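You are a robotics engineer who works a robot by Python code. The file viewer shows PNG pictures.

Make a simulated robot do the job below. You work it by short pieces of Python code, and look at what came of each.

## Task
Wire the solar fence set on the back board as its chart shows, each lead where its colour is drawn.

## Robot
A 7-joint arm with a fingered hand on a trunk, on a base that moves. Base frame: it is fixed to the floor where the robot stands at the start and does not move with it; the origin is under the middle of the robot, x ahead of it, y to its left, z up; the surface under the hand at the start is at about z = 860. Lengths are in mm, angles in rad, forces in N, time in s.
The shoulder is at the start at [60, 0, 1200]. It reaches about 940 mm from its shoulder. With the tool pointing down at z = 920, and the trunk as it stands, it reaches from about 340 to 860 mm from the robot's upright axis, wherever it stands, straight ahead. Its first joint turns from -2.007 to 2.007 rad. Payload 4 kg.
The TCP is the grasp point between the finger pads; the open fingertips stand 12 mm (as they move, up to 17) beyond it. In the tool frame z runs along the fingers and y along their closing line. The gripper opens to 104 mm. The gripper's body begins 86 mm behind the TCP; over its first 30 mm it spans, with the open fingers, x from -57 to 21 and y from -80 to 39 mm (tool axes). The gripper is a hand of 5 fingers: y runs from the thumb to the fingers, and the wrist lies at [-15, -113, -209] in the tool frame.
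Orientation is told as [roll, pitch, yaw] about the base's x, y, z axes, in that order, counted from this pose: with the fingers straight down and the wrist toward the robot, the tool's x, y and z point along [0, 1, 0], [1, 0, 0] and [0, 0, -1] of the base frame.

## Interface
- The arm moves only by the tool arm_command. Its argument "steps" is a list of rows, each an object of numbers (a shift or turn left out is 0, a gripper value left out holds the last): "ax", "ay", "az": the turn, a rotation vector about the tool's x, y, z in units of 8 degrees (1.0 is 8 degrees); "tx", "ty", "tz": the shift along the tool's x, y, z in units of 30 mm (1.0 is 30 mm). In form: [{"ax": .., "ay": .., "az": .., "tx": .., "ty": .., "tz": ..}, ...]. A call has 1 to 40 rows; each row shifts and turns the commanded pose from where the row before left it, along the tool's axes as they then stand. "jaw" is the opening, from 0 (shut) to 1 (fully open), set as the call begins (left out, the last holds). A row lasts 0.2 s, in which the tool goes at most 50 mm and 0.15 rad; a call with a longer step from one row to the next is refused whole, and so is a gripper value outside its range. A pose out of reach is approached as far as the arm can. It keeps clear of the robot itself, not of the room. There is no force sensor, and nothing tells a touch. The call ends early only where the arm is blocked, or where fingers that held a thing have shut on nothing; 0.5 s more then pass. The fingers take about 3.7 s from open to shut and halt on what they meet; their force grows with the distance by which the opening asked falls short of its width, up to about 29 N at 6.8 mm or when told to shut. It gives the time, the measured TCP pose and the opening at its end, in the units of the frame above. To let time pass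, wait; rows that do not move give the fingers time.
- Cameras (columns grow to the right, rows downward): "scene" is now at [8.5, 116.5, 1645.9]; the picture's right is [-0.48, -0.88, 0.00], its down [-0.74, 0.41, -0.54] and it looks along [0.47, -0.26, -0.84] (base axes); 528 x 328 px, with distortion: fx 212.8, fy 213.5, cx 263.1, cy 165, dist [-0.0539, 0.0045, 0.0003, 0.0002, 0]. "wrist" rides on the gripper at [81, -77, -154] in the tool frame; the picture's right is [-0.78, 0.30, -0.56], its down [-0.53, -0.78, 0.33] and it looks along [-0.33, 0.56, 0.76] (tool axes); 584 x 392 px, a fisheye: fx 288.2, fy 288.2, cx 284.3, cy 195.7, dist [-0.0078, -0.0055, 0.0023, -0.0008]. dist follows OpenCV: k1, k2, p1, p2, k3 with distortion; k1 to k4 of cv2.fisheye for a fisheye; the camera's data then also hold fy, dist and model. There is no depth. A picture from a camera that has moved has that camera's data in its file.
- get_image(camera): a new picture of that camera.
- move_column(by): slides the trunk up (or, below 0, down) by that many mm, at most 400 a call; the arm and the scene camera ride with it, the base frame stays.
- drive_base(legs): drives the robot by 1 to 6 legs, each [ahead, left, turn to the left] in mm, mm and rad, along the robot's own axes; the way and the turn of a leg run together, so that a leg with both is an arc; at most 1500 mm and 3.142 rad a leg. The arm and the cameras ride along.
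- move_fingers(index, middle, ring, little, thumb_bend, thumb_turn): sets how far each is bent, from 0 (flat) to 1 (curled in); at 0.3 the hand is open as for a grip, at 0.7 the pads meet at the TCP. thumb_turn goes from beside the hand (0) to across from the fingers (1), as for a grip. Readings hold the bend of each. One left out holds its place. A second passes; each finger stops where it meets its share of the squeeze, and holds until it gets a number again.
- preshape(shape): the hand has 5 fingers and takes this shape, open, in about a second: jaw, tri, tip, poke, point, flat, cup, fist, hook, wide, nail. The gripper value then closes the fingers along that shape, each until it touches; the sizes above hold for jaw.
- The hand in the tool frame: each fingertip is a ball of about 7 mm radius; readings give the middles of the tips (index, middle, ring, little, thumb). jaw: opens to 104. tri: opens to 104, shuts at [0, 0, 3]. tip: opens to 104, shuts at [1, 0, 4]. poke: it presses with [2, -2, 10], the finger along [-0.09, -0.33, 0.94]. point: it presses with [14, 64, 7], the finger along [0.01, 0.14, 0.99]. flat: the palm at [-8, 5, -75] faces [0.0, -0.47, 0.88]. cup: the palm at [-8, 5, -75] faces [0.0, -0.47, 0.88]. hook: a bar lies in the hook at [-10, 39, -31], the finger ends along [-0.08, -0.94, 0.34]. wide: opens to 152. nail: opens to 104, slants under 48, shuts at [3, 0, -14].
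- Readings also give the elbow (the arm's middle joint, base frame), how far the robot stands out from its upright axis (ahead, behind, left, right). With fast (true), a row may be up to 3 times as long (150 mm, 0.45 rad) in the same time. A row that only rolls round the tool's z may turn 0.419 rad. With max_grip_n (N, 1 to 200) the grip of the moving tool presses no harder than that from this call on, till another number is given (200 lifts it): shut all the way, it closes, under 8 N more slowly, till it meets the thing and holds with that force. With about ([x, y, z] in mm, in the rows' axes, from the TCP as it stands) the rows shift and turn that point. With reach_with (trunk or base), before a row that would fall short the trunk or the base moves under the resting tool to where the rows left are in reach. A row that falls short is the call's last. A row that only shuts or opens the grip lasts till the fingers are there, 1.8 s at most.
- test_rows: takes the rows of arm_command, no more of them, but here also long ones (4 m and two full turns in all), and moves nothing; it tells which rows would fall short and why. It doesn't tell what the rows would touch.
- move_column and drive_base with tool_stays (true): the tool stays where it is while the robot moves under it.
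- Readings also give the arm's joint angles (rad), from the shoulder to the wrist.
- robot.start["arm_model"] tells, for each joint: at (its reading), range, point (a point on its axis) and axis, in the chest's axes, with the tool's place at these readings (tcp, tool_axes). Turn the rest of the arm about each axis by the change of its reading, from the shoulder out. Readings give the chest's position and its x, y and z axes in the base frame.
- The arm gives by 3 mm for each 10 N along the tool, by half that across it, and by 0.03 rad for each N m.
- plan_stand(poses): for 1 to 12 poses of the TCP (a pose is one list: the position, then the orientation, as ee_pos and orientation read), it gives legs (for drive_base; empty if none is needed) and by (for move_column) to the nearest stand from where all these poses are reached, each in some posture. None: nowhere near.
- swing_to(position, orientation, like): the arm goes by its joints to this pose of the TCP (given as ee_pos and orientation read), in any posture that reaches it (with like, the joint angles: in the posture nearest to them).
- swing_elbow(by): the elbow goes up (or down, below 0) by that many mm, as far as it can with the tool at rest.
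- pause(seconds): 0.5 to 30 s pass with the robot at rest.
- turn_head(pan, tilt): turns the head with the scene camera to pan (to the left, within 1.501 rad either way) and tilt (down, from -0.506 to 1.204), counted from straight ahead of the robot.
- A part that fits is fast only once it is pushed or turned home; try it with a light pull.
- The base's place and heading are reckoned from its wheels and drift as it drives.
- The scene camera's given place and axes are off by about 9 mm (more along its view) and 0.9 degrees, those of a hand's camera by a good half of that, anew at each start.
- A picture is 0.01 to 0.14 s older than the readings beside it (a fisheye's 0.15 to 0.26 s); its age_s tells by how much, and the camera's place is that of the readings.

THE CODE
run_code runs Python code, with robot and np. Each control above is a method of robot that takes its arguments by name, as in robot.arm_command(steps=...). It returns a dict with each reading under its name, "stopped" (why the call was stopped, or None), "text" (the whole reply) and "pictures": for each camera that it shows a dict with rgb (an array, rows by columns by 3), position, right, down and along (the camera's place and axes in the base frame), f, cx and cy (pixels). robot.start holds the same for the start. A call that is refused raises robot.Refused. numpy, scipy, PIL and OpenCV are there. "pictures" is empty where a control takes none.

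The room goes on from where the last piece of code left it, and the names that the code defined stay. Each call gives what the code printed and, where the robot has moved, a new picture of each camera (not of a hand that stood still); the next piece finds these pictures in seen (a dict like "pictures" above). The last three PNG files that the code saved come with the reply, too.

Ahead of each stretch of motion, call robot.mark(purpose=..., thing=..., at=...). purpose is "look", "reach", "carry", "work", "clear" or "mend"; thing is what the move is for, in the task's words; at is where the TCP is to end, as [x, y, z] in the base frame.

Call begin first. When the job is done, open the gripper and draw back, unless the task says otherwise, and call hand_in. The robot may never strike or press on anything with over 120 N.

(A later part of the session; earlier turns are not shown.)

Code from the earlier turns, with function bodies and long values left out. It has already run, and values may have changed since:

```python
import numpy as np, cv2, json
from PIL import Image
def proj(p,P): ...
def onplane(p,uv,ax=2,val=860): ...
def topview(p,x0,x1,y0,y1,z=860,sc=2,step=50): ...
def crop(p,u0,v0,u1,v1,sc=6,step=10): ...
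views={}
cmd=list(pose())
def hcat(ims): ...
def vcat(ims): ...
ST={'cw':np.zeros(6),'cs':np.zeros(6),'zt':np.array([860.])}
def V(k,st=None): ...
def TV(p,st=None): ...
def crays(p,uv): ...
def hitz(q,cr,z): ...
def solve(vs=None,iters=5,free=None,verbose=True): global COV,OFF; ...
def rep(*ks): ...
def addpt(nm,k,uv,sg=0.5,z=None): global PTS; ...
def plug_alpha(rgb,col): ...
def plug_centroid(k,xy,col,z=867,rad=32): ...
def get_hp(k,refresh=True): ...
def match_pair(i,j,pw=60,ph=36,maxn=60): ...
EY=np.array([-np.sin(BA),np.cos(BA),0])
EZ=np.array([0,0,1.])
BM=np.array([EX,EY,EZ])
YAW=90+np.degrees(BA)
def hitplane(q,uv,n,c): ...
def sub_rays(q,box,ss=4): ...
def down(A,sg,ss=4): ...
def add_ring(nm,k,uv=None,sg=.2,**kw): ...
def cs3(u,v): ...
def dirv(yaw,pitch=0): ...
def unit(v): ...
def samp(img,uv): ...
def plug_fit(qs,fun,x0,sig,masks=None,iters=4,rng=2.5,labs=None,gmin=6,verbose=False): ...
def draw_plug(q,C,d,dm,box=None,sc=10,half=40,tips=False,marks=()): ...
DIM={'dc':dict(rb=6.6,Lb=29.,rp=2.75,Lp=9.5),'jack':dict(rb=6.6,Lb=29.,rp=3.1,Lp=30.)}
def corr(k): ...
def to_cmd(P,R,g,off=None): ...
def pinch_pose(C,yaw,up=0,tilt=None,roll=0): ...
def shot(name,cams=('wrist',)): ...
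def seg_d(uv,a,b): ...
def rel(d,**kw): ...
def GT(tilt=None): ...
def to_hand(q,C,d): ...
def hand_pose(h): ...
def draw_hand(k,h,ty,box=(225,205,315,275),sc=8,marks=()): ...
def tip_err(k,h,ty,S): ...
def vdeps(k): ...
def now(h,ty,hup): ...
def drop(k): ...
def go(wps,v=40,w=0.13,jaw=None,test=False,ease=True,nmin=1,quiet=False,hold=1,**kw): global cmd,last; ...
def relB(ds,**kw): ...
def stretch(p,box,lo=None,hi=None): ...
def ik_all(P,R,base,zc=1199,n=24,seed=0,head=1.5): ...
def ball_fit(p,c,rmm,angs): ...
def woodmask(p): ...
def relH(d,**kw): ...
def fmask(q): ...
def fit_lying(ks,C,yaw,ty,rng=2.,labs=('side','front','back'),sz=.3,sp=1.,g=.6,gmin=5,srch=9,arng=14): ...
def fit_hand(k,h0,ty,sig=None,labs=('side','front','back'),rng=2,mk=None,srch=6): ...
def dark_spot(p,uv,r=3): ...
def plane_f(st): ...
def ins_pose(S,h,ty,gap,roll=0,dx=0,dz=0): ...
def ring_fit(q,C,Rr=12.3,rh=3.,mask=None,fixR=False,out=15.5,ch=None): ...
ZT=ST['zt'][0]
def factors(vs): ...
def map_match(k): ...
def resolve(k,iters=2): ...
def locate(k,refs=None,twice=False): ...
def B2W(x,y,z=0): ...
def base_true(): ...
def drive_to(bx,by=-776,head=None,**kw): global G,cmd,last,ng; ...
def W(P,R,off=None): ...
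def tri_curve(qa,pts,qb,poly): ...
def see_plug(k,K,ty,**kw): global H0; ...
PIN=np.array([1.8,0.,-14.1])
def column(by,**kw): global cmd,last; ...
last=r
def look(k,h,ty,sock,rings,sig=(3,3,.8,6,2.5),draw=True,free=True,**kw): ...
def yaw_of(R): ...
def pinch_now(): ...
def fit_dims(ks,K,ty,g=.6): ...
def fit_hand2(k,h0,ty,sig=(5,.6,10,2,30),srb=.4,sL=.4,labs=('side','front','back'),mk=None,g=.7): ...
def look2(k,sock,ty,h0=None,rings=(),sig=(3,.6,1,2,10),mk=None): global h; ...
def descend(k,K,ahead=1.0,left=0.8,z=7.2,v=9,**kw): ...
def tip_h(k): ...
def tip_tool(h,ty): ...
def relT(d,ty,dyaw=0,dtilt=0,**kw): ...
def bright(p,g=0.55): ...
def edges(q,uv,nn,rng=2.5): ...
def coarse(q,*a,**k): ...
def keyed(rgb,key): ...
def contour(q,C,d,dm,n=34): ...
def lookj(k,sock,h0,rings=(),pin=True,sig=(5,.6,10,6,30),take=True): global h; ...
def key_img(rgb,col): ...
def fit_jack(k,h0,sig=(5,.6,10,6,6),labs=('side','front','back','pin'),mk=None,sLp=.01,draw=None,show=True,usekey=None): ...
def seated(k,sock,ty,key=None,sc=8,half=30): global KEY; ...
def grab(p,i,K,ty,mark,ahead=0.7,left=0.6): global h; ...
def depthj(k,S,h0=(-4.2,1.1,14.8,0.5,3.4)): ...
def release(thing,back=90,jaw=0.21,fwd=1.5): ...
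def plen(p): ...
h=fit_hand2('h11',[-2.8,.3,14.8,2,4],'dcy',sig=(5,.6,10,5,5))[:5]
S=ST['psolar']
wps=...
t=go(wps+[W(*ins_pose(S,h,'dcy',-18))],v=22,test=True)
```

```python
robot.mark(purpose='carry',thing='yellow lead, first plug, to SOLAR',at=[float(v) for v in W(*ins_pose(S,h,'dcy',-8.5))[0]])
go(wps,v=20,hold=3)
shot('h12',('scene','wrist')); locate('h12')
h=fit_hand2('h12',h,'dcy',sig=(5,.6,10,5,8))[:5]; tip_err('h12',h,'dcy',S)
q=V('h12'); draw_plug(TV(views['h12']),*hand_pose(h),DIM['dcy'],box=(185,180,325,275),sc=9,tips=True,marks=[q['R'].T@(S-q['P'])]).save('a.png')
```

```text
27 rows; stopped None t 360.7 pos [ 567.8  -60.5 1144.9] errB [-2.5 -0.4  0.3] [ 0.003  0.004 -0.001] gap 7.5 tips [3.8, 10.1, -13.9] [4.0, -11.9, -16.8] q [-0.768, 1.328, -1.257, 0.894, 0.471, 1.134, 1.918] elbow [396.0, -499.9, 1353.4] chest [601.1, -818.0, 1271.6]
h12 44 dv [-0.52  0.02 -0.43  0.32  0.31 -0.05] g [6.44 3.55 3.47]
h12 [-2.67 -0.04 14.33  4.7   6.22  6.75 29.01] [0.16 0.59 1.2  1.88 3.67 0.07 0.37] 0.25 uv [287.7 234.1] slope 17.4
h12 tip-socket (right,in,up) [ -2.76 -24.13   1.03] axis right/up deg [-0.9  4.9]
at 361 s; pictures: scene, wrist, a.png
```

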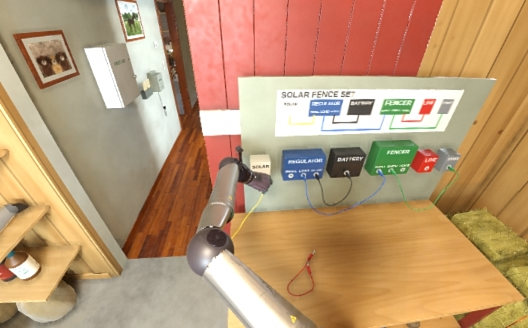

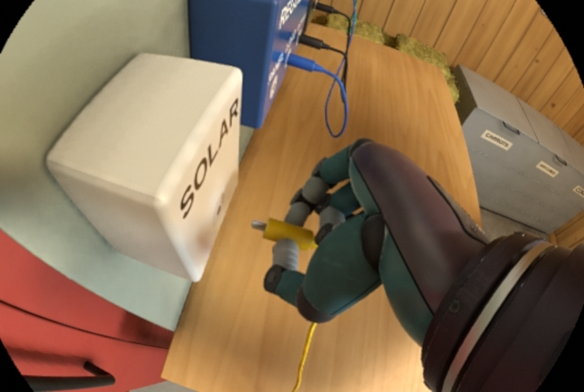

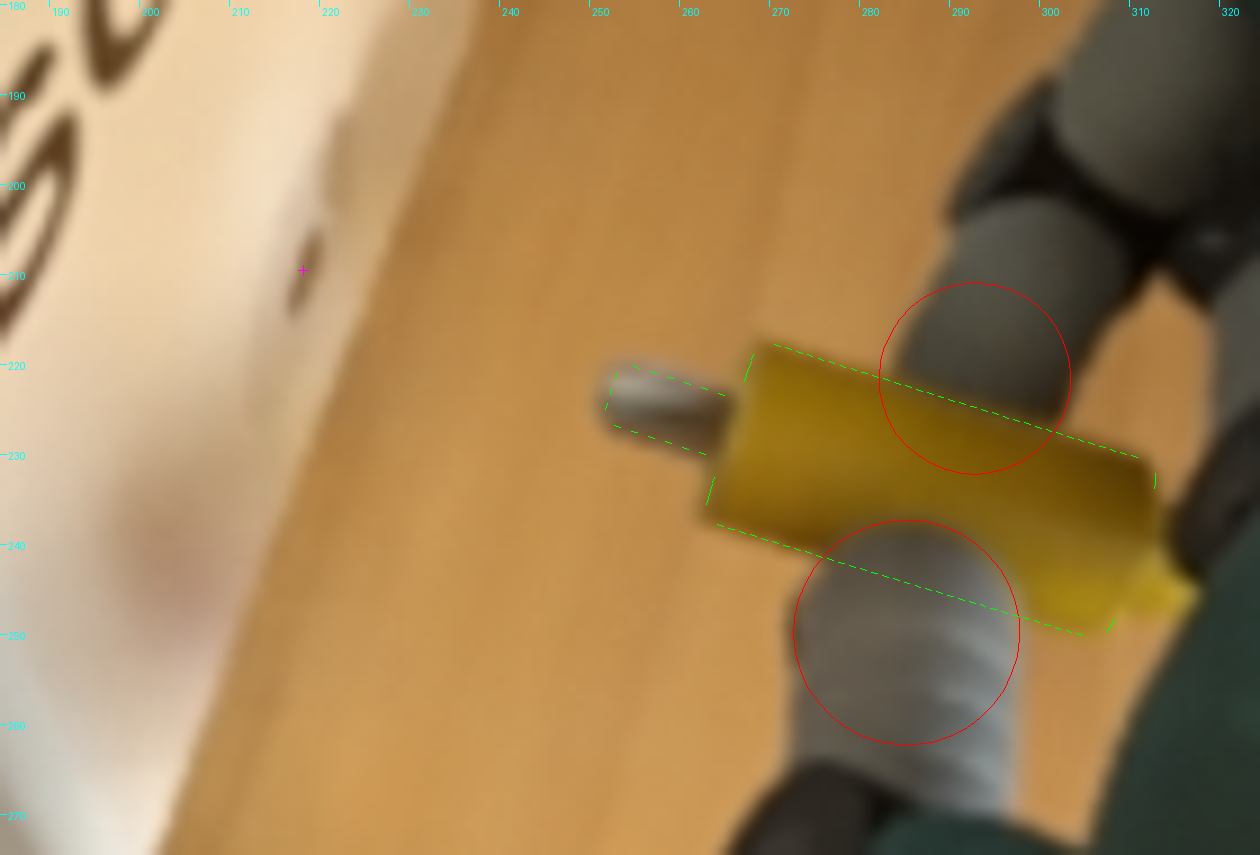

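```python
addpt('solar','h12',np.array([218.5,209.8]),.3); resolve('h12',2)
relB([[2.0,21.0,-0.3]],v=8,hold=2)
def look3(k,sock,ty,h0,sig=(5,.6,10,5,5),rings=()):
    global h
    shot(k); n=map_match(k); resolve(k)
    h=fit_hand2(k,h0,ty,sig=sig)[:5]
    t=TV(views[k]); c,d=hand_pose(h); D=DIM[ty]; a=proj(t,c-d*10); b=proj(t,c+d*(D['Lb']/2)); e=proj(t,c+d*(D['Lb']/2+D['Lp'])); fm=fmask(t); ax=unit(b-a)
    mk=lambda uv:fm(uv)&~((seg_d(uv,b,e+ax*3)<D['rp']*1.55+1.5)&((uv-e)@ax<1.5))&~((seg_d(uv,a,b+ax*3)<11.5)&((uv-b)@ax<2.5))
    for nm in rings: add_ring(nm,k,mask=mk,fixR=(nm==sock),sg=.25)
    if rings: resolve(k,3)
    S=ST['p'+sock]; err=tip_err(k,h,ty,S); q=V(k); print(n,'dv',ST['v'+k].round(2),'off',(BM@corr(k)[0]).round(2),'chest tilt',last['chest axes'][2])
    draw_plug(bright(t,.85),*hand_pose(h),D,box=(215,190,325,270),sc=9,tips=True,marks=[q['R'].T@(S-q['P'])]).save('a.png'); return err
err=look3('h13','solar','dcy',[-2.7,.2,14.6,4,5])
```

```text
7 rows; stopped None t 363.9 pos [ 572.1  -39.3 1143.8] errB [-1.8  0.1 -0.5] [ 0.002  0.002 -0.001] gap 7.5 tips [3.8, 10.1, -13.9] [4.0, -11.9, -16.8] q [-0.688, 1.354, -1.25, 0.754, 0.468, 1.189, 1.939] elbow [414.3, -478.3, 1348.9] chest [601.2, -817.9, 1271.6]
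h13 [-2.62  0.1  14.64  5.5   7.8   6.75 29.1 ] [0.15 0.57 1.15 1.81 3.49 0.07 0.3 ] 0.24 uv [287.7 234.1] slope 17.4
h13 tip-socket (right,in,up) [-0.92 -3.57  1.4 ] axis right/up deg [-1.7  6.5]
36 dv [-0.53 -0.51 -0.13 -0.05  1.01 -0.41] off [-2.2  -0.67 -0.2 ] chest tilt [-0.0015, 0.0023, 1.0]
at 364 s; pictures: scene, wrist, a.png
```

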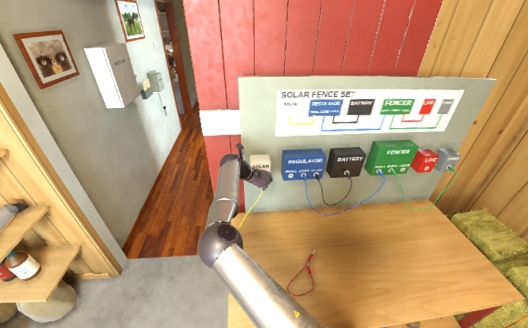

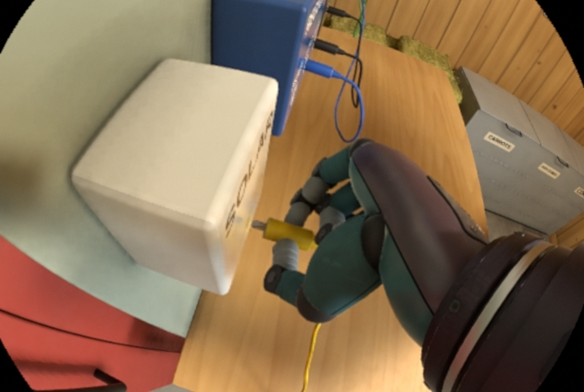

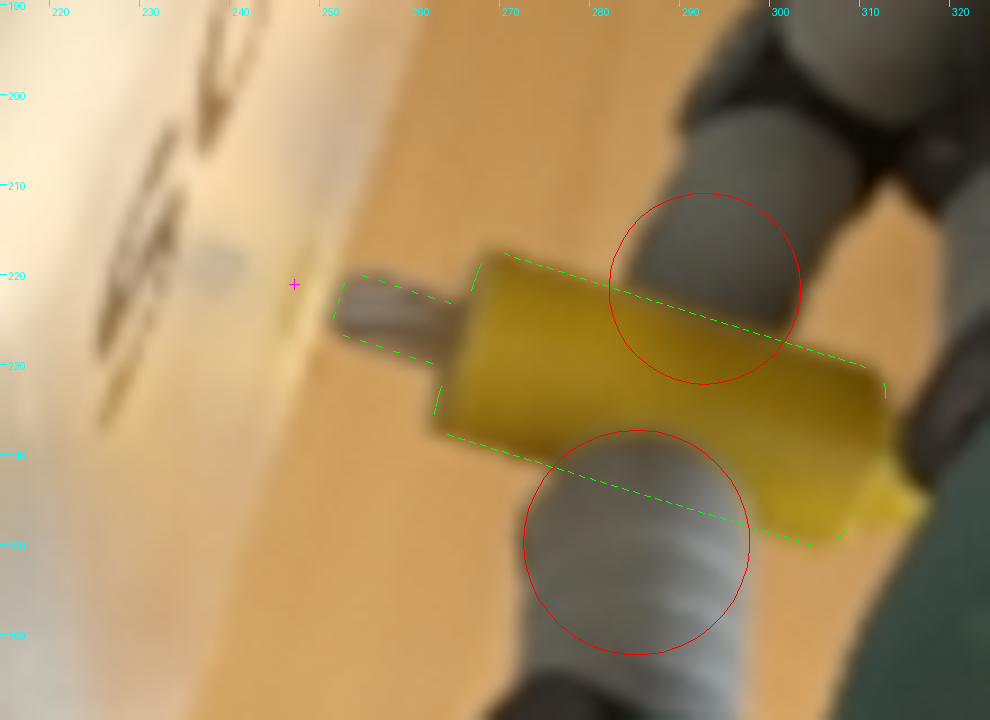

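```python
robot.mark(purpose='work',thing='yellow lead, first plug, into SOLAR',at=[float(v) for v in cmd[0]+EY*12])
relB([[0.3,3,-0.3],[0.3,6.8,-0.2]],v=2.0,hold=2)
err=look3('h14','solar','dcy',[-3,.2,14.6,4,5])
```

```text
8 rows; stopped None t 365.6 pos [ 572.8  -34.2 1144.6] errB [-1.8 -1.6  0.5] [ 0.001  0.004 -0.004] gap 7.4 tips [4.7, 10.9, -13.8] [3.1, -10.8, -16.3] q [-0.661, 1.365, -1.246, 0.707, 0.468, 1.21, 1.948] elbow [416.1, -475.6, 1344.9] chest [602.3, -818.3, 1271.1]
h14 [-3.02  0.16 14.69  5.86  4.23  6.72 29.2 ] [0.13 0.56 1.13 1.42 2.82 0.07 0.31] 0.18 uv [288.2 234.3] slope 15.5
h14 tip-socket (right,in,up) [-0.4   1.83 -0.32] axis right/up deg [-1.9  2.8]
38 dv [-0.53 -0.45 -0.75  0.16  0.35  0.31] off [-1.73 -1.77 -0.28] chest tilt [-0.0014, 0.0018, 1.0]
at 366 s; pictures: scene, wrist, a.png
```

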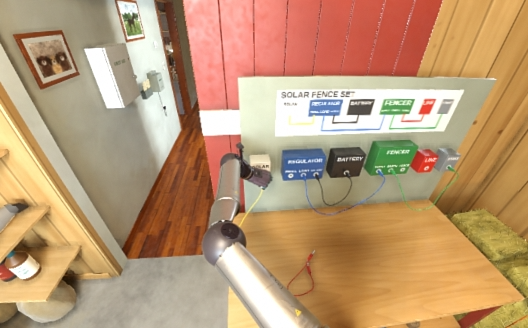

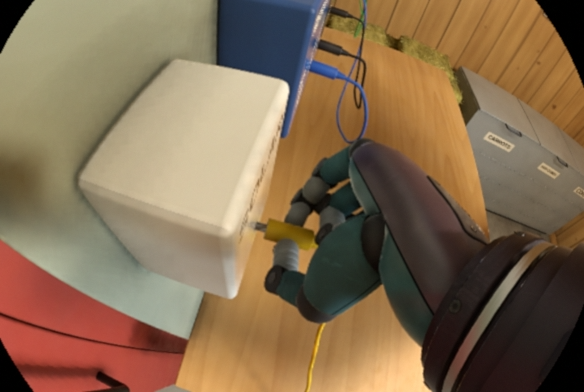

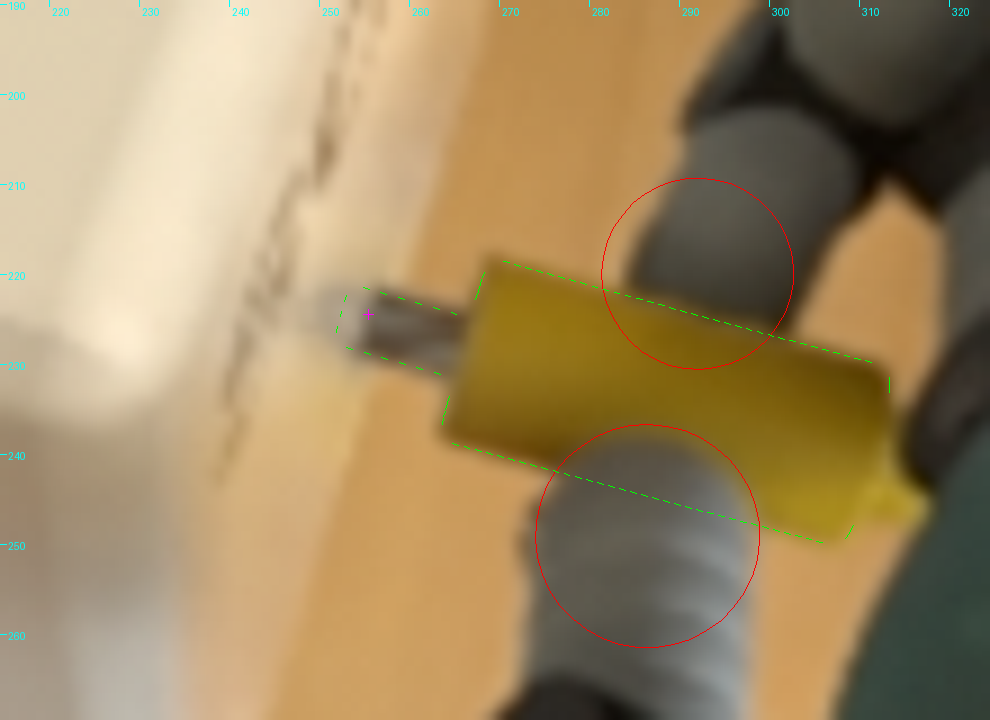

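```python
relB([[-0.7,1.5,0.6],[-0.9,6,0.8]],v=1.5,hold=2)
err=look3('h15','solar','dcy',[-3.8,.2,14.8,4.5,2.5])
```

```text
8 rows; stopped None t 367.3 pos [ 573.8  -28.5 1144.4] errB [-0.3 -1.8 -0.5] [ 0.002  0.003 -0.004] gap 7.7 tips [4.7, 10.9, -13.8] [0.5, -11.1, -16.4] q [-0.635, 1.375, -1.243, 0.658, 0.468, 1.23, 1.958] elbow [423.1, -466.8, 1341.2] chest [601.7, -820.7, 1272.0]
h15 [-4.65  0.24 15.09  6.47  2.68  6.7  29.29] [0.14 0.56 1.13 1.36 2.73 0.07 0.31] 0.14 uv [290.7 235. ] slope 14.2
h15 tip-socket (right,in,up) [-0.16  4.71  0.23] axis right/up deg [-2.4  1.3]
36 dv [-0.43 -0.76 -0.44 -0.97  0.38 -1.66] off [-0.16 -3.22 -0.34] chest tilt [-0.0013, 0.0008, 1.0]
at 367 s; pictures: scene, wrist, a.png
```

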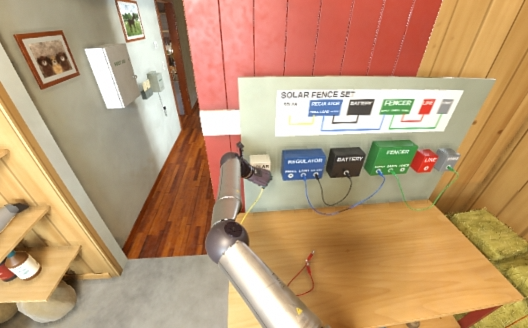

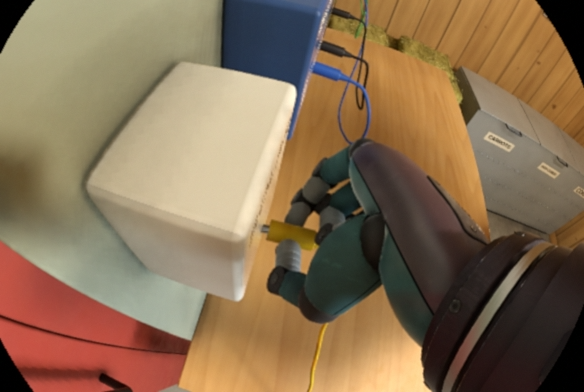

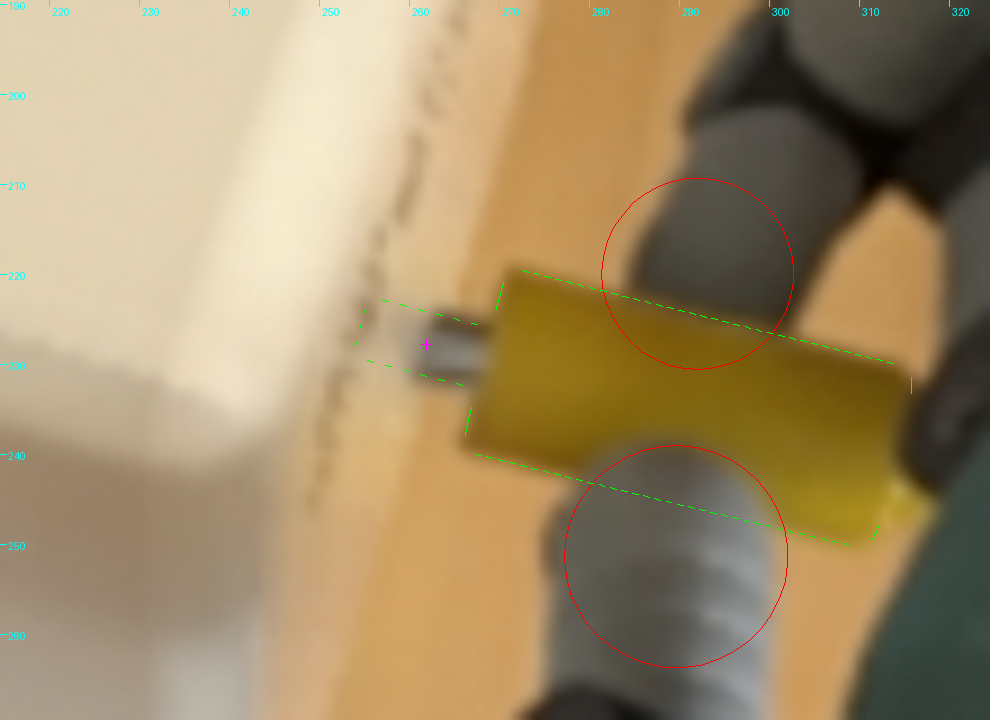

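```python
relB([[-0.9,2,0.1],[-1.2,6.8,0.3]],v=1.5,hold=2)
err=look3('h16','solar','dcy',[-4.8,.2,15,4.5,2.0])
```

```text
9 rows; stopped None t 369.4 pos [ 572.3  -24.2 1146.2] errB [-0.9 -4.4  1. ] [ 0.002  0.003 -0.006] gap 7.6 tips [1.9, 11.4, -13.9] [0.5, -11.1, -16.4] q [-0.606, 1.386, -1.241, 0.599, 0.466, 1.258, 1.972] elbow [436.9, -462.2, 1332.9] chest [603.0, -820.6, 1271.5]
h16 [-6.58  0.19 15.66  5.44  1.44  6.7  29.24] [0.4  0.59 1.21 1.72 3.51 0.07 0.4 ] 0.12 uv [293.8 235.5] slope 14.5
h16 tip-socket (right,in,up) [-1.47  8.37  0.99] axis right/up deg [-1.3  0.1]
32 dv [-0.33 -0.05 -0.85  0.43 -0.78 -1.39] off [-0.6  -4.45  0.  ] chest tilt [-0.0012, 0.0004, 1.0]
at 369 s; pictures: scene, wrist, a.png
```

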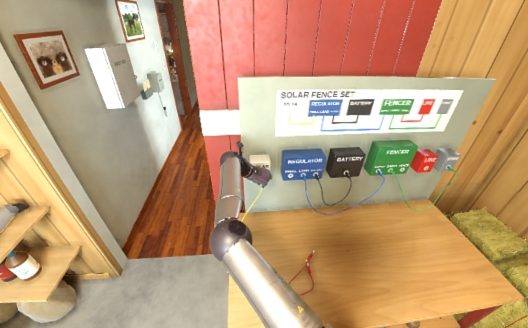

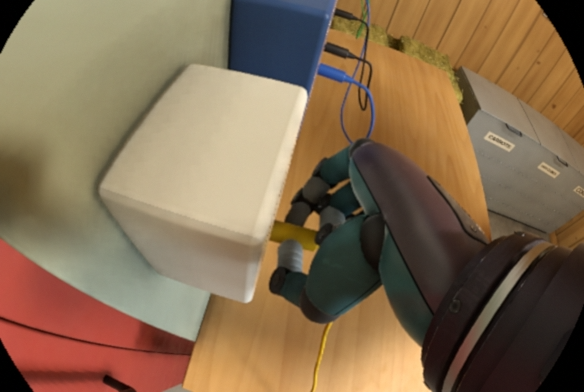

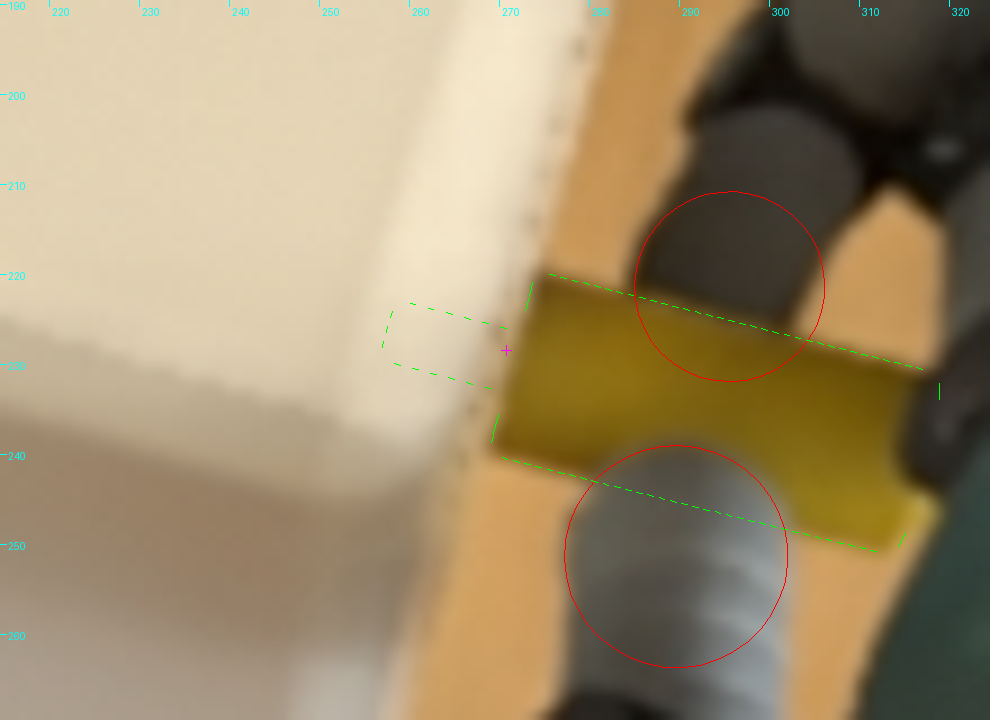

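```python
relB([[1.2,-8.0,-0.3]],v=2.2,hold=2)
err=look3('h17','solar','dcy',[-5.5,.2,15.2,4.5,2.0])
```

```text
8 rows; stopped None t 371.1 pos [ 573.1  -26.  1145.9] errB [-1.2  1.8  1. ] [ 0.002  0.003 -0.001] gap 7.6 tips [4.2, 9.7, -14.2] [4.4, -11.6, -15.5] q [-0.635, 1.37, -1.241, 0.658, 0.463, 1.229, 1.955] elbow [427.1, -469.6, 1340.2] chest [601.2, -817.2, 1272.2]
h17 [-4.1   0.22 14.75  2.52  1.65  6.72 29.26] [0.22 0.54 1.09 1.62 3.27 0.07 0.25] 0.12 uv [289.8 234.9] slope 17.3
h17 tip-socket (right,in,up) [-0.63  8.47  0.  ] axis right/up deg [1.3 0.3]
36 dv [-0.19  0.04 -0.74  0.25 -0.68 -0.79] off [-2.14  1.18  0.2 ] chest tilt [-0.0013, 0.0026, 1.0]
at 371 s; pictures: scene, wrist, a.png
```

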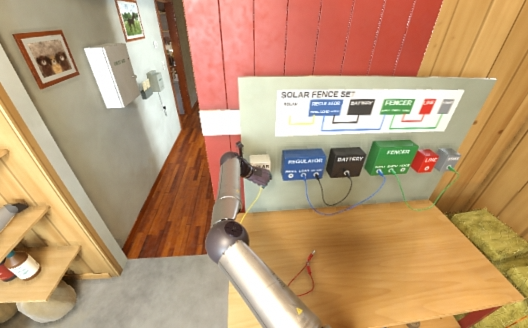

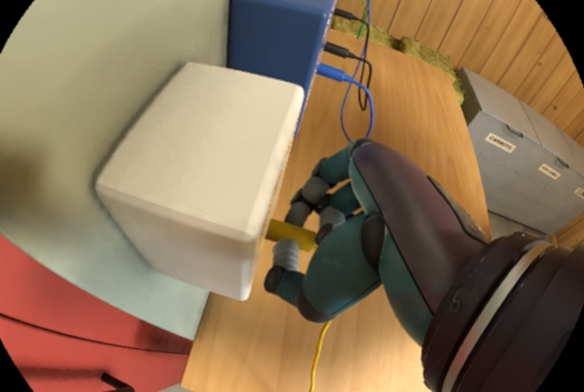

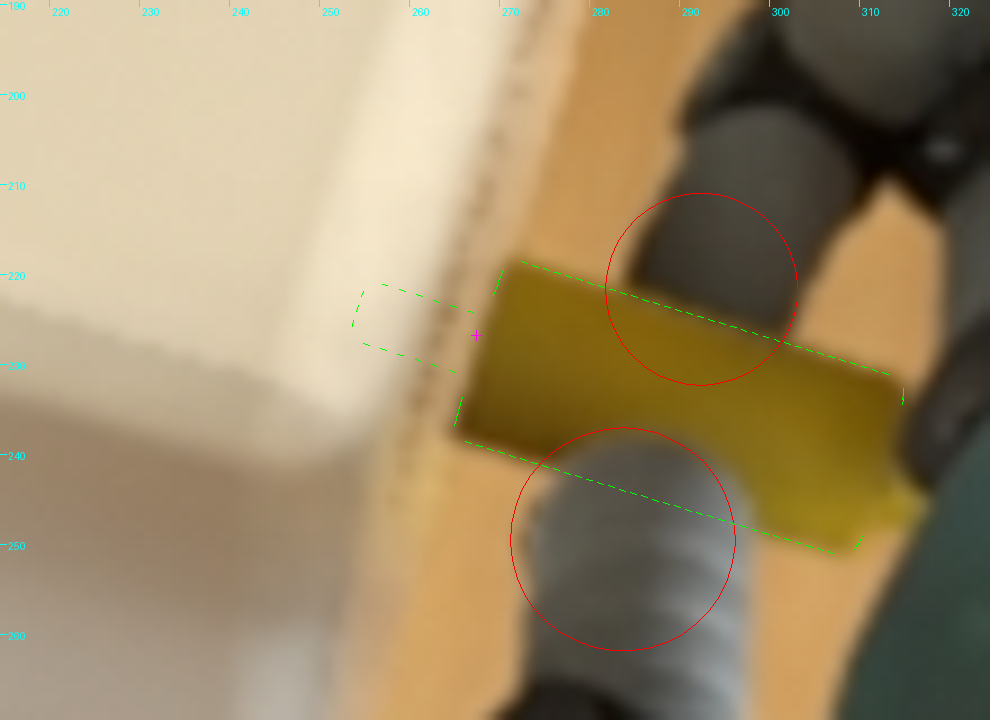

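```python
release('yellow lead, first plug',back=110,fwd=1.0)
shot('h18',('scene','wrist')); locate('h18')
topview(V('h18'),380,700,-330,20,z=866,sc=2.6).save('a.png'); crop(V('h18'),110,170,200,240,sc=9).save('b.png')
```

```text
5 rows; stopped None t 374.0 pos [ 572.2  -26.4 1149.3] errB [-2.1  0.9  0.4] [0.003 0.003 0.   ] gap 23.0 tips [2.9, 19.4, -14.1] [1.6, -18.3, -15.1] q [-0.634, 1.372, -1.26, 0.648, 0.483, 1.241, 1.948] elbow [426.1, -468.5, 1336.7] chest [602.6, -817.9, 1270.7]
10 rows; stopped None t 376.1 pos [ 564.2 -135.9 1173.2] errB [-1.7  1.1  0.3] [0.005 0.003 0.   ] gap 22.9 tips [2.9, 19.4, -14.1] [1.6, -18.3, -15.1] q [-1.002, 1.208, -1.323, 1.265, 0.461, 1.033, 1.833] elbow [345.3, -560.4, 1394.6] chest [600.2, -819.3, 1270.1]
h18 52 dv [-0.65  1.95  0.08  0.93 -0.21 -0.23] g [5.63 3.61 3.09]
at 376 s; pictures: scene, wrist, a.png, b.png
```

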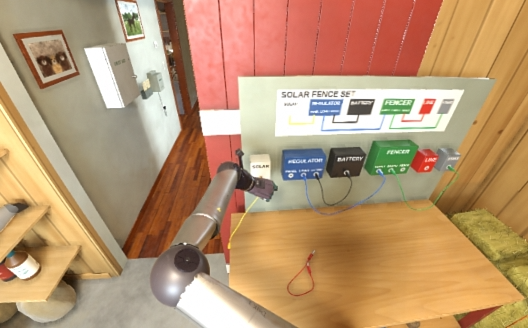

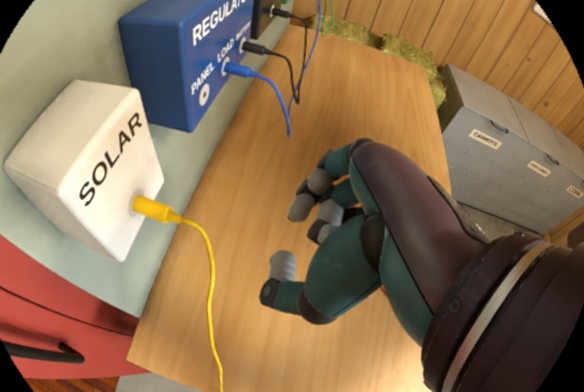

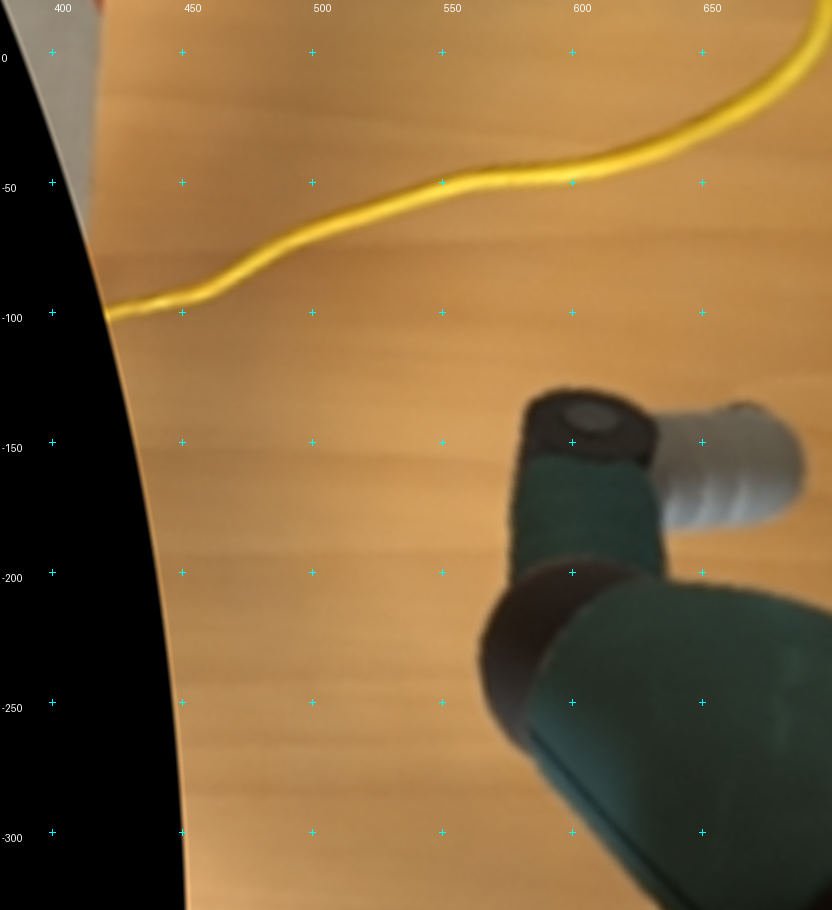

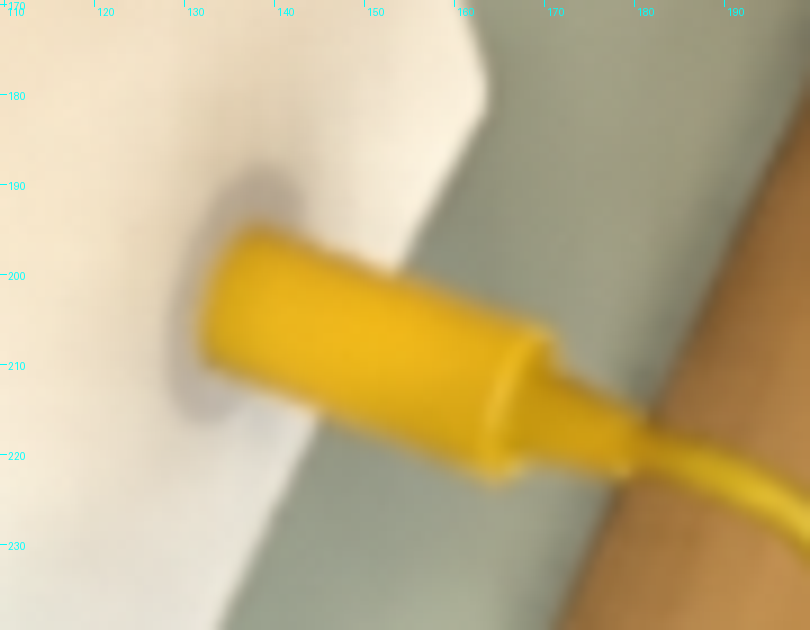

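```python
hcat([crop(V(k),208,222,252,272,sc=14) for k in ('h18s',)]+[topview(V('h18s'),330,500,-200,-30,z=866,sc=4.1)]).save('a.png')
_=seated('h18','solar','dcy',key='yellow')
for k in ('h12','h13','h15','h17'):
    print(k,proj(V(k),np.array([410,-110,866.])))
print(V('h18s')['position'], V('h18')['position'])
```

```text
h18 solar ring shift [-0.24 -0.43 -0.35] dx,gap,yaw,pitch,L [-0.11  0.32 -1.57  0.63 29.1 ] [0.09 0.17 0.57 1.2  0.22] 0.13
h12 [272.632 411.766]
h13 [285.411 415.938]
h15 [291.92  417.472]
h17 [293.805 416.988]
[ 460.619 -771.215 1755.837] [ 487.28  -119.429 1353.614]
at 376 s; pictures: a.png
```

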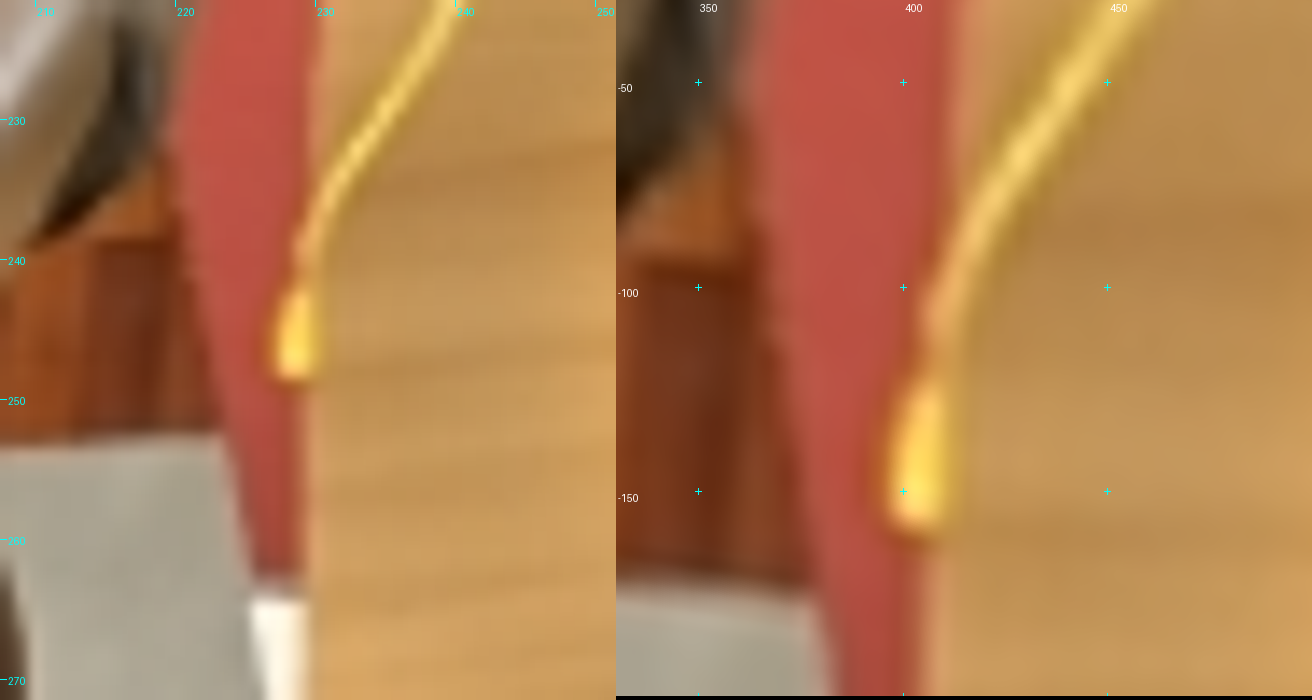

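```python
p=robot.start['pictures']['scene']; crop(p,60,60,330,328,sc=4).save('a.png')
ims=[Image.fromarray(V(k)['rgb'].astype(np.uint8)).resize((792,492),Image.LANCZOS) for k in ('s1','s2','w0','w1')]
vcat([hcat(ims[:2]),hcat(ims[2:])]).save('b.png')
crop(V('h18'),180,290,260,392,sc=8).save('c.png')
```

```text
at 376 s; pictures: a.png, b.png, c.png
```

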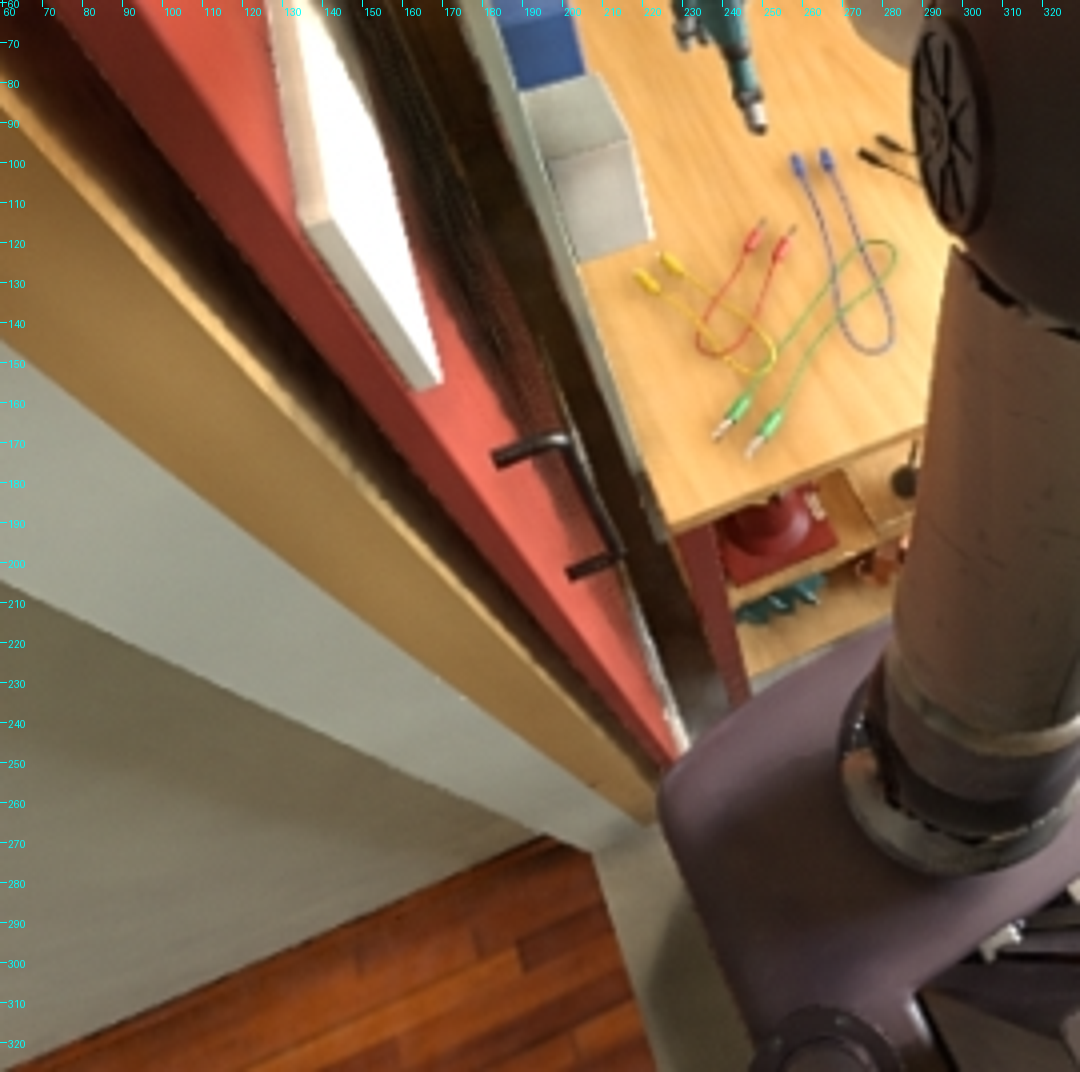

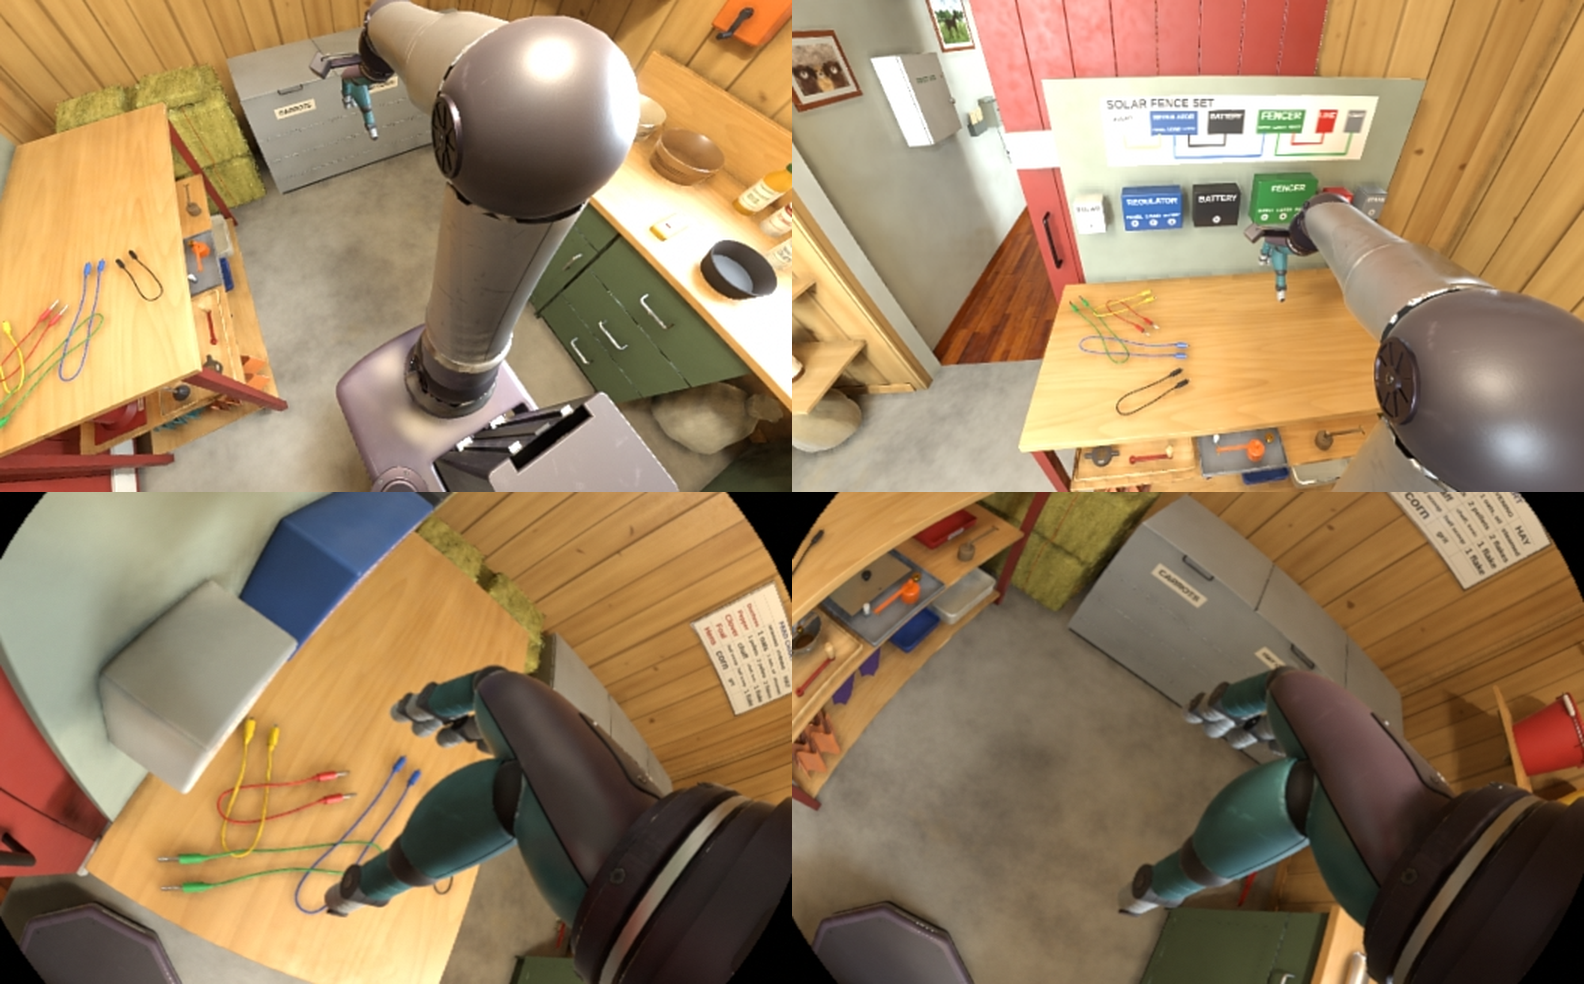

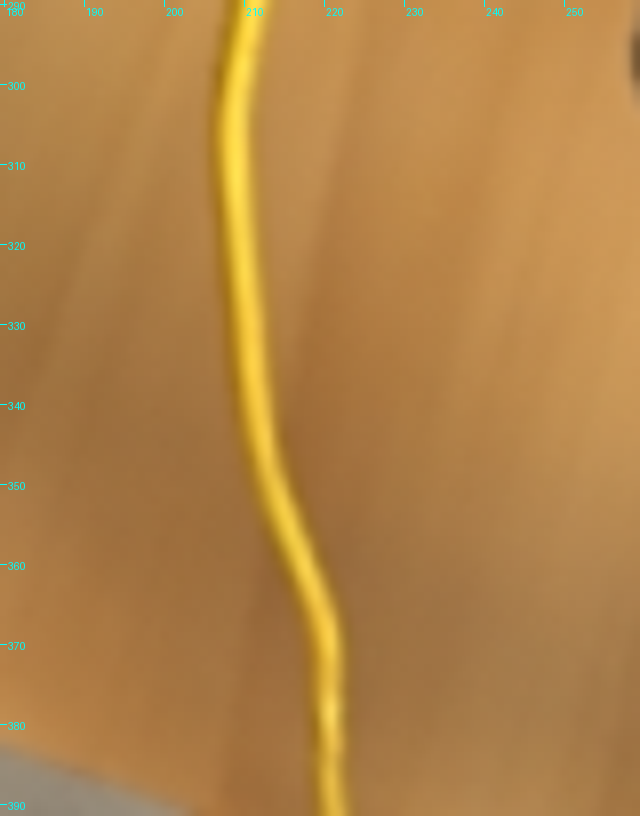

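```python
def trace(q,key,v0,v1,u0,w=6,step=2):
    f=q['rgb'].astype(float); k=(f[...,1]-f[...,2]) if key=='yellow' else f[...,0]-f[...,1]; out=[]; u=u0
    for v in range(v0,v1,step):
        a=int(round(u)); r=k[v,a-w:a+w+1]; r=np.clip(r-.5*(r.max()+np.median(r)),0,None); u=a-w+(r*np.arange(len(r))).sum()/r.sum(); out.append((u,v))
    return np.array(out)
pw=trace(V('h18'),'yellow',235,392,206,8,4); ps=trace(V('h18s'),'yellow',247,200,228.5,4,-1)
T=tri_curve(V('h18'),pw[::3].tolist()+[pw[-1]],V('h18s'),ps); print(np.c_[T[:,:3]@BM.T,T[:,3]].round(1))
print('edge',[(BM@onplane(V('h18'),np.array(uv,float),2,ZT)).round(1) for uv in ((180,382.5),(201,390.5),(128,360))])
for uv in ((228.7,242),(228.4,245.5),(228.3,248.5)): print([(BM@hitplane(V('h18s'),np.array(uv),EY,y)[0]).round() for y in (-70,-80,-90)])
def pose_fl(C,f,l,tilt=28,up=0):
    f=unit(f); l=unit(l-f*(l@f)); u=np.cross(f,l); R=np.array([f,l,u]).T@GT(tilt).T; return np.array(C,float)+u*up-R@PIN,R
P,R=pose_fl(B2W(410,-76,830),-EZ,-EY,up=15)
for bx,zc in ((670,1073),(670,1000),(560,1273),(560,1173),(500,1273)):
    print(bx,zc)
    for a in ik_all(P,R,B2W(bx,-775)[:2],zc,n=8,head=np.radians(YAW)): print('  ',a)
```

```text
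[[ 593.9  -17.7 1094.8   12.6]
 [ 584.5  -25.5 1091.7   10.1]
 [ 574.7  -31.3 1088.4    7.6]
 [ 564.5  -35.7 1084.7    5. ]
 [ 553.8  -38.3 1080.6    2.4]
 [ 542.4  -39.7 1077.2    0.1]
 [ 532.6  -40.  1062.3    0. ]
 [ 522.3  -42.9 1049.6    0. ]
 [ 511.2  -45.9 1034.3    0. ]
 [ 499.1  -49.4 1016.4    0. ]
 [ 486.4  -55.5  997.8    0. ]
 [ 472.3  -63.2  972.8    0. ]
 [ 453.6  -66.9  937.     0. ]
 [ 430.8  -70.9  894.2    0. ]
 [ 430.8  -70.9  894.2    0. ]]
edge [array([416.8,  -2.7, 859.9]), array([415.9, -39. , 859.9]), array([417.1,  93.7, 859.9])]
[array([409., -70., 835.]), array([411., -80., 848.]), array([412., -90., 862.])]
[array([405., -70., 806.]), array([407., -80., 820.]), array([408., -90., 834.])]
[array([402., -70., 780.]), array([404., -80., 795.]), array([406., -90., 809.])]
670 1073
   (array([-0.74,  1.74, -1.04,  0.1 , -0.15,  1.44,  0.5 ]), 0.06, array([ 404., -492., 1013.]))
   (array([-0.74,  1.79, -2.02,  0.1 , -2.31, -1.45, -2.69]), 0.06, array([ 405., -495.,  998.]))
   (array([-0.68,  1.72,  0.36,  0.1 ,  1.58, -1.49, -2.6 ]), 0.07, array([ 420., -478., 1021.]))
   (array([-0.72,  1.73, -0.6 ,  0.1 , -0.59,  1.45,  0.52]), 0.06, array([ 407., -488., 1019.]))
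   (array([-0.7 ,  1.72, -0.15,  0.1 , -1.04,  1.46,  0.53]), 0.06, array([ 413., -483., 1022.]))
670 1000
   (array([-0.85,  1.58, -1.09,  0.35, -0.09,  1.35,  0.41]), 0.32, array([ 371., -514.,  996.]))
   (array([-0.86,  1.73, -1.94,  0.35, -2.36, -1.4 , -2.87]), 0.13, array([ 372., -519.,  945.]))
   (array([-0.66,  1.49,  0.21,  0.35,  1.73, -1.5 , -2.58]), 0.32, array([ 424., -472., 1028.]))
   (array([-0.75,  1.5 , -0.32,  0.35, -0.88,  1.41,  0.53]), 0.32, array([ 398., -491., 1026.]))
   (array([-0.69,  1.49,  0.04,  0.35, -1.24,  1.47,  0.56]), 0.32, array([ 415., -478., 1030.]))
   (array([-0.81,  1.53, -0.72,  0.35, -0.48,  1.37,  0.47]), 0.32, array([ 381., -505., 1014.]))
560 1273
560 1173
   (array([-0.85,  1.77, -1.  ,  0.64, -0.2 ,  0.99,  0.67]), 0.6, array([ 268., -509., 1103.]))
   (array([-0.89,  2.04, -1.83,  0.64, -2.34, -1.08, -2.77]), 0.23, array([ 280., -541., 1015.]))
   (array([-0.48,  1.63,  0.25,  0.64,  1.54, -1.3 , -2.21]), 0.6, array([ 369., -434., 1153.]))
   (array([-0.6 ,  1.62, -0.11,  0.64, -1.24,  1.19,  0.91]), 0.6, array([ 333., -452., 1156.]))
   (array([-0.47,  1.63,  0.29,  0.64, -1.64,  1.32,  0.93]), 0.6, array([ 373., -432., 1152.]))
   (array([-0.76,  1.69, -0.64,  0.64, -0.64,  1.04,  0.8 ]), 0.6, array([ 286., -486., 1133.]))
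500 1273
   (array([-0.68,  1.95, -0.88,  0.47, -0.4 ,  0.97,  0.83]), 0.43, array([ 261., -484., 1145.]))
   (array([-0.73,  2.19, -1.92,  0.47, -2.33, -1.02, -2.59]), 0.41, array([ 273., -523., 1072.]))
   (array([-0.43,  1.86,  0.16,  0.47,  1.54, -1.19, -2.15]), 0.43, array([ 330., -436., 1174.]))
   (array([-0.53,  1.86, -0.2 ,  0.47, -1.21,  1.1 ,  0.97]), 0.43, array([ 300., -449., 1174.]))
   (array([-0.43,  1.86,  0.16,  0.47, -1.6 ,  1.19,  0.99]), 0.43, array([ 330., -436., 1174.]))
   (array([-0.6 ,  1.89, -0.5 ,  0.47, -0.86,  1.03,  0.93]), 0.43, array([ 279., -464., 1165.]))
at 376 s; pictures: none, as the robot has not moved
```

```python
print('edge in scene',[(BM@onplane(V('h18s'),np.array(uv,float),2,ZT)).round(1) for uv in ((229.9,225),(229.3,255))])
CP=B2W(407,-74,815)
robot.mark(purpose='reach',thing='yellow lead, second plug',at=[float(v) for v in W(*pose_fl(CP,-EZ,-EY))[0]])
drive_to(565); column(-100)
shot('i0',('scene','wrist')); locate('i0',twice=True); print(BM@base_true()[0],pinch_now())
def pf(C,yaw,pitch,up=0): return pose_fl(C,dirv(yaw,pitch),dirv(yaw+90),up=up)
wps=[W(*pf(B2W(430,-165,1050),120,-10)),W(*pf(B2W(365,-165,950),150,-40))]
rest=[W(*pf(B2W(345,-110,860),170,-72)),W(*pf(CP,YAW+90,-86,up=55)),W(*pf(CP,YAW+90,-86,up=-3))]
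t=go(wps+rest,test=True)
```

```text
edge in scene [array([414.6,  16.2, 859.9]), array([ 417.3, -159.2,  859.9])]
leg [ -3.657 101.582   0.   ] None [495.8, -817.9, 1.482] [460.2, -131.6, 1173.9]
column None [460.1, -131.8, 1075.5] [-1.005, 1.206, -1.325, 1.265, 0.461, 1.037, 1.833] [496.4, -813.0, 1171.2] [-0.0017, 0.0018, 1.0]
i0 64 dv [ 0.01  0.01 -0.62 -0.36 -0.05  0.09] g [6.87 2.49 3.1 ]
[ 560.062 -776.922    0.   ] (array([ 464.261, -134.107, 1088.91 ]), np.float64(81.95520642192754), np.float64(26.64217816473175))
23 every row is in reach
at 380 s; pictures: scene, wrist
```

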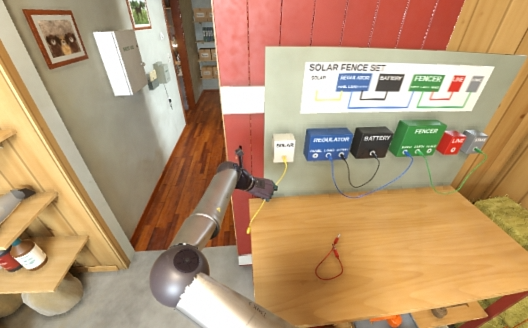

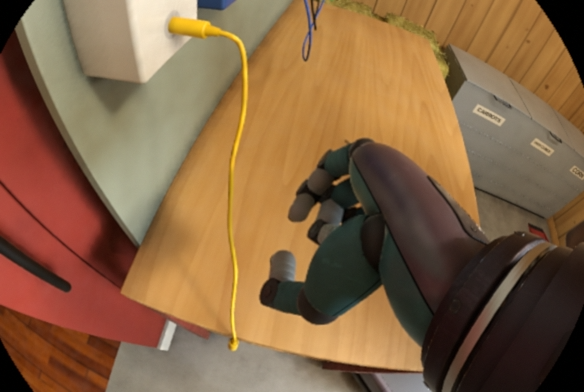

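```python
Image.fromarray(V('i0')['rgb']).resize((1168,784),Image.BICUBIC).save('a.png')
Image.fromarray(V('i0s')['rgb']).resize((1584,984),Image.BICUBIC).save('b.png')
```

```text
at 380 s; pictures: a.png, b.png
```

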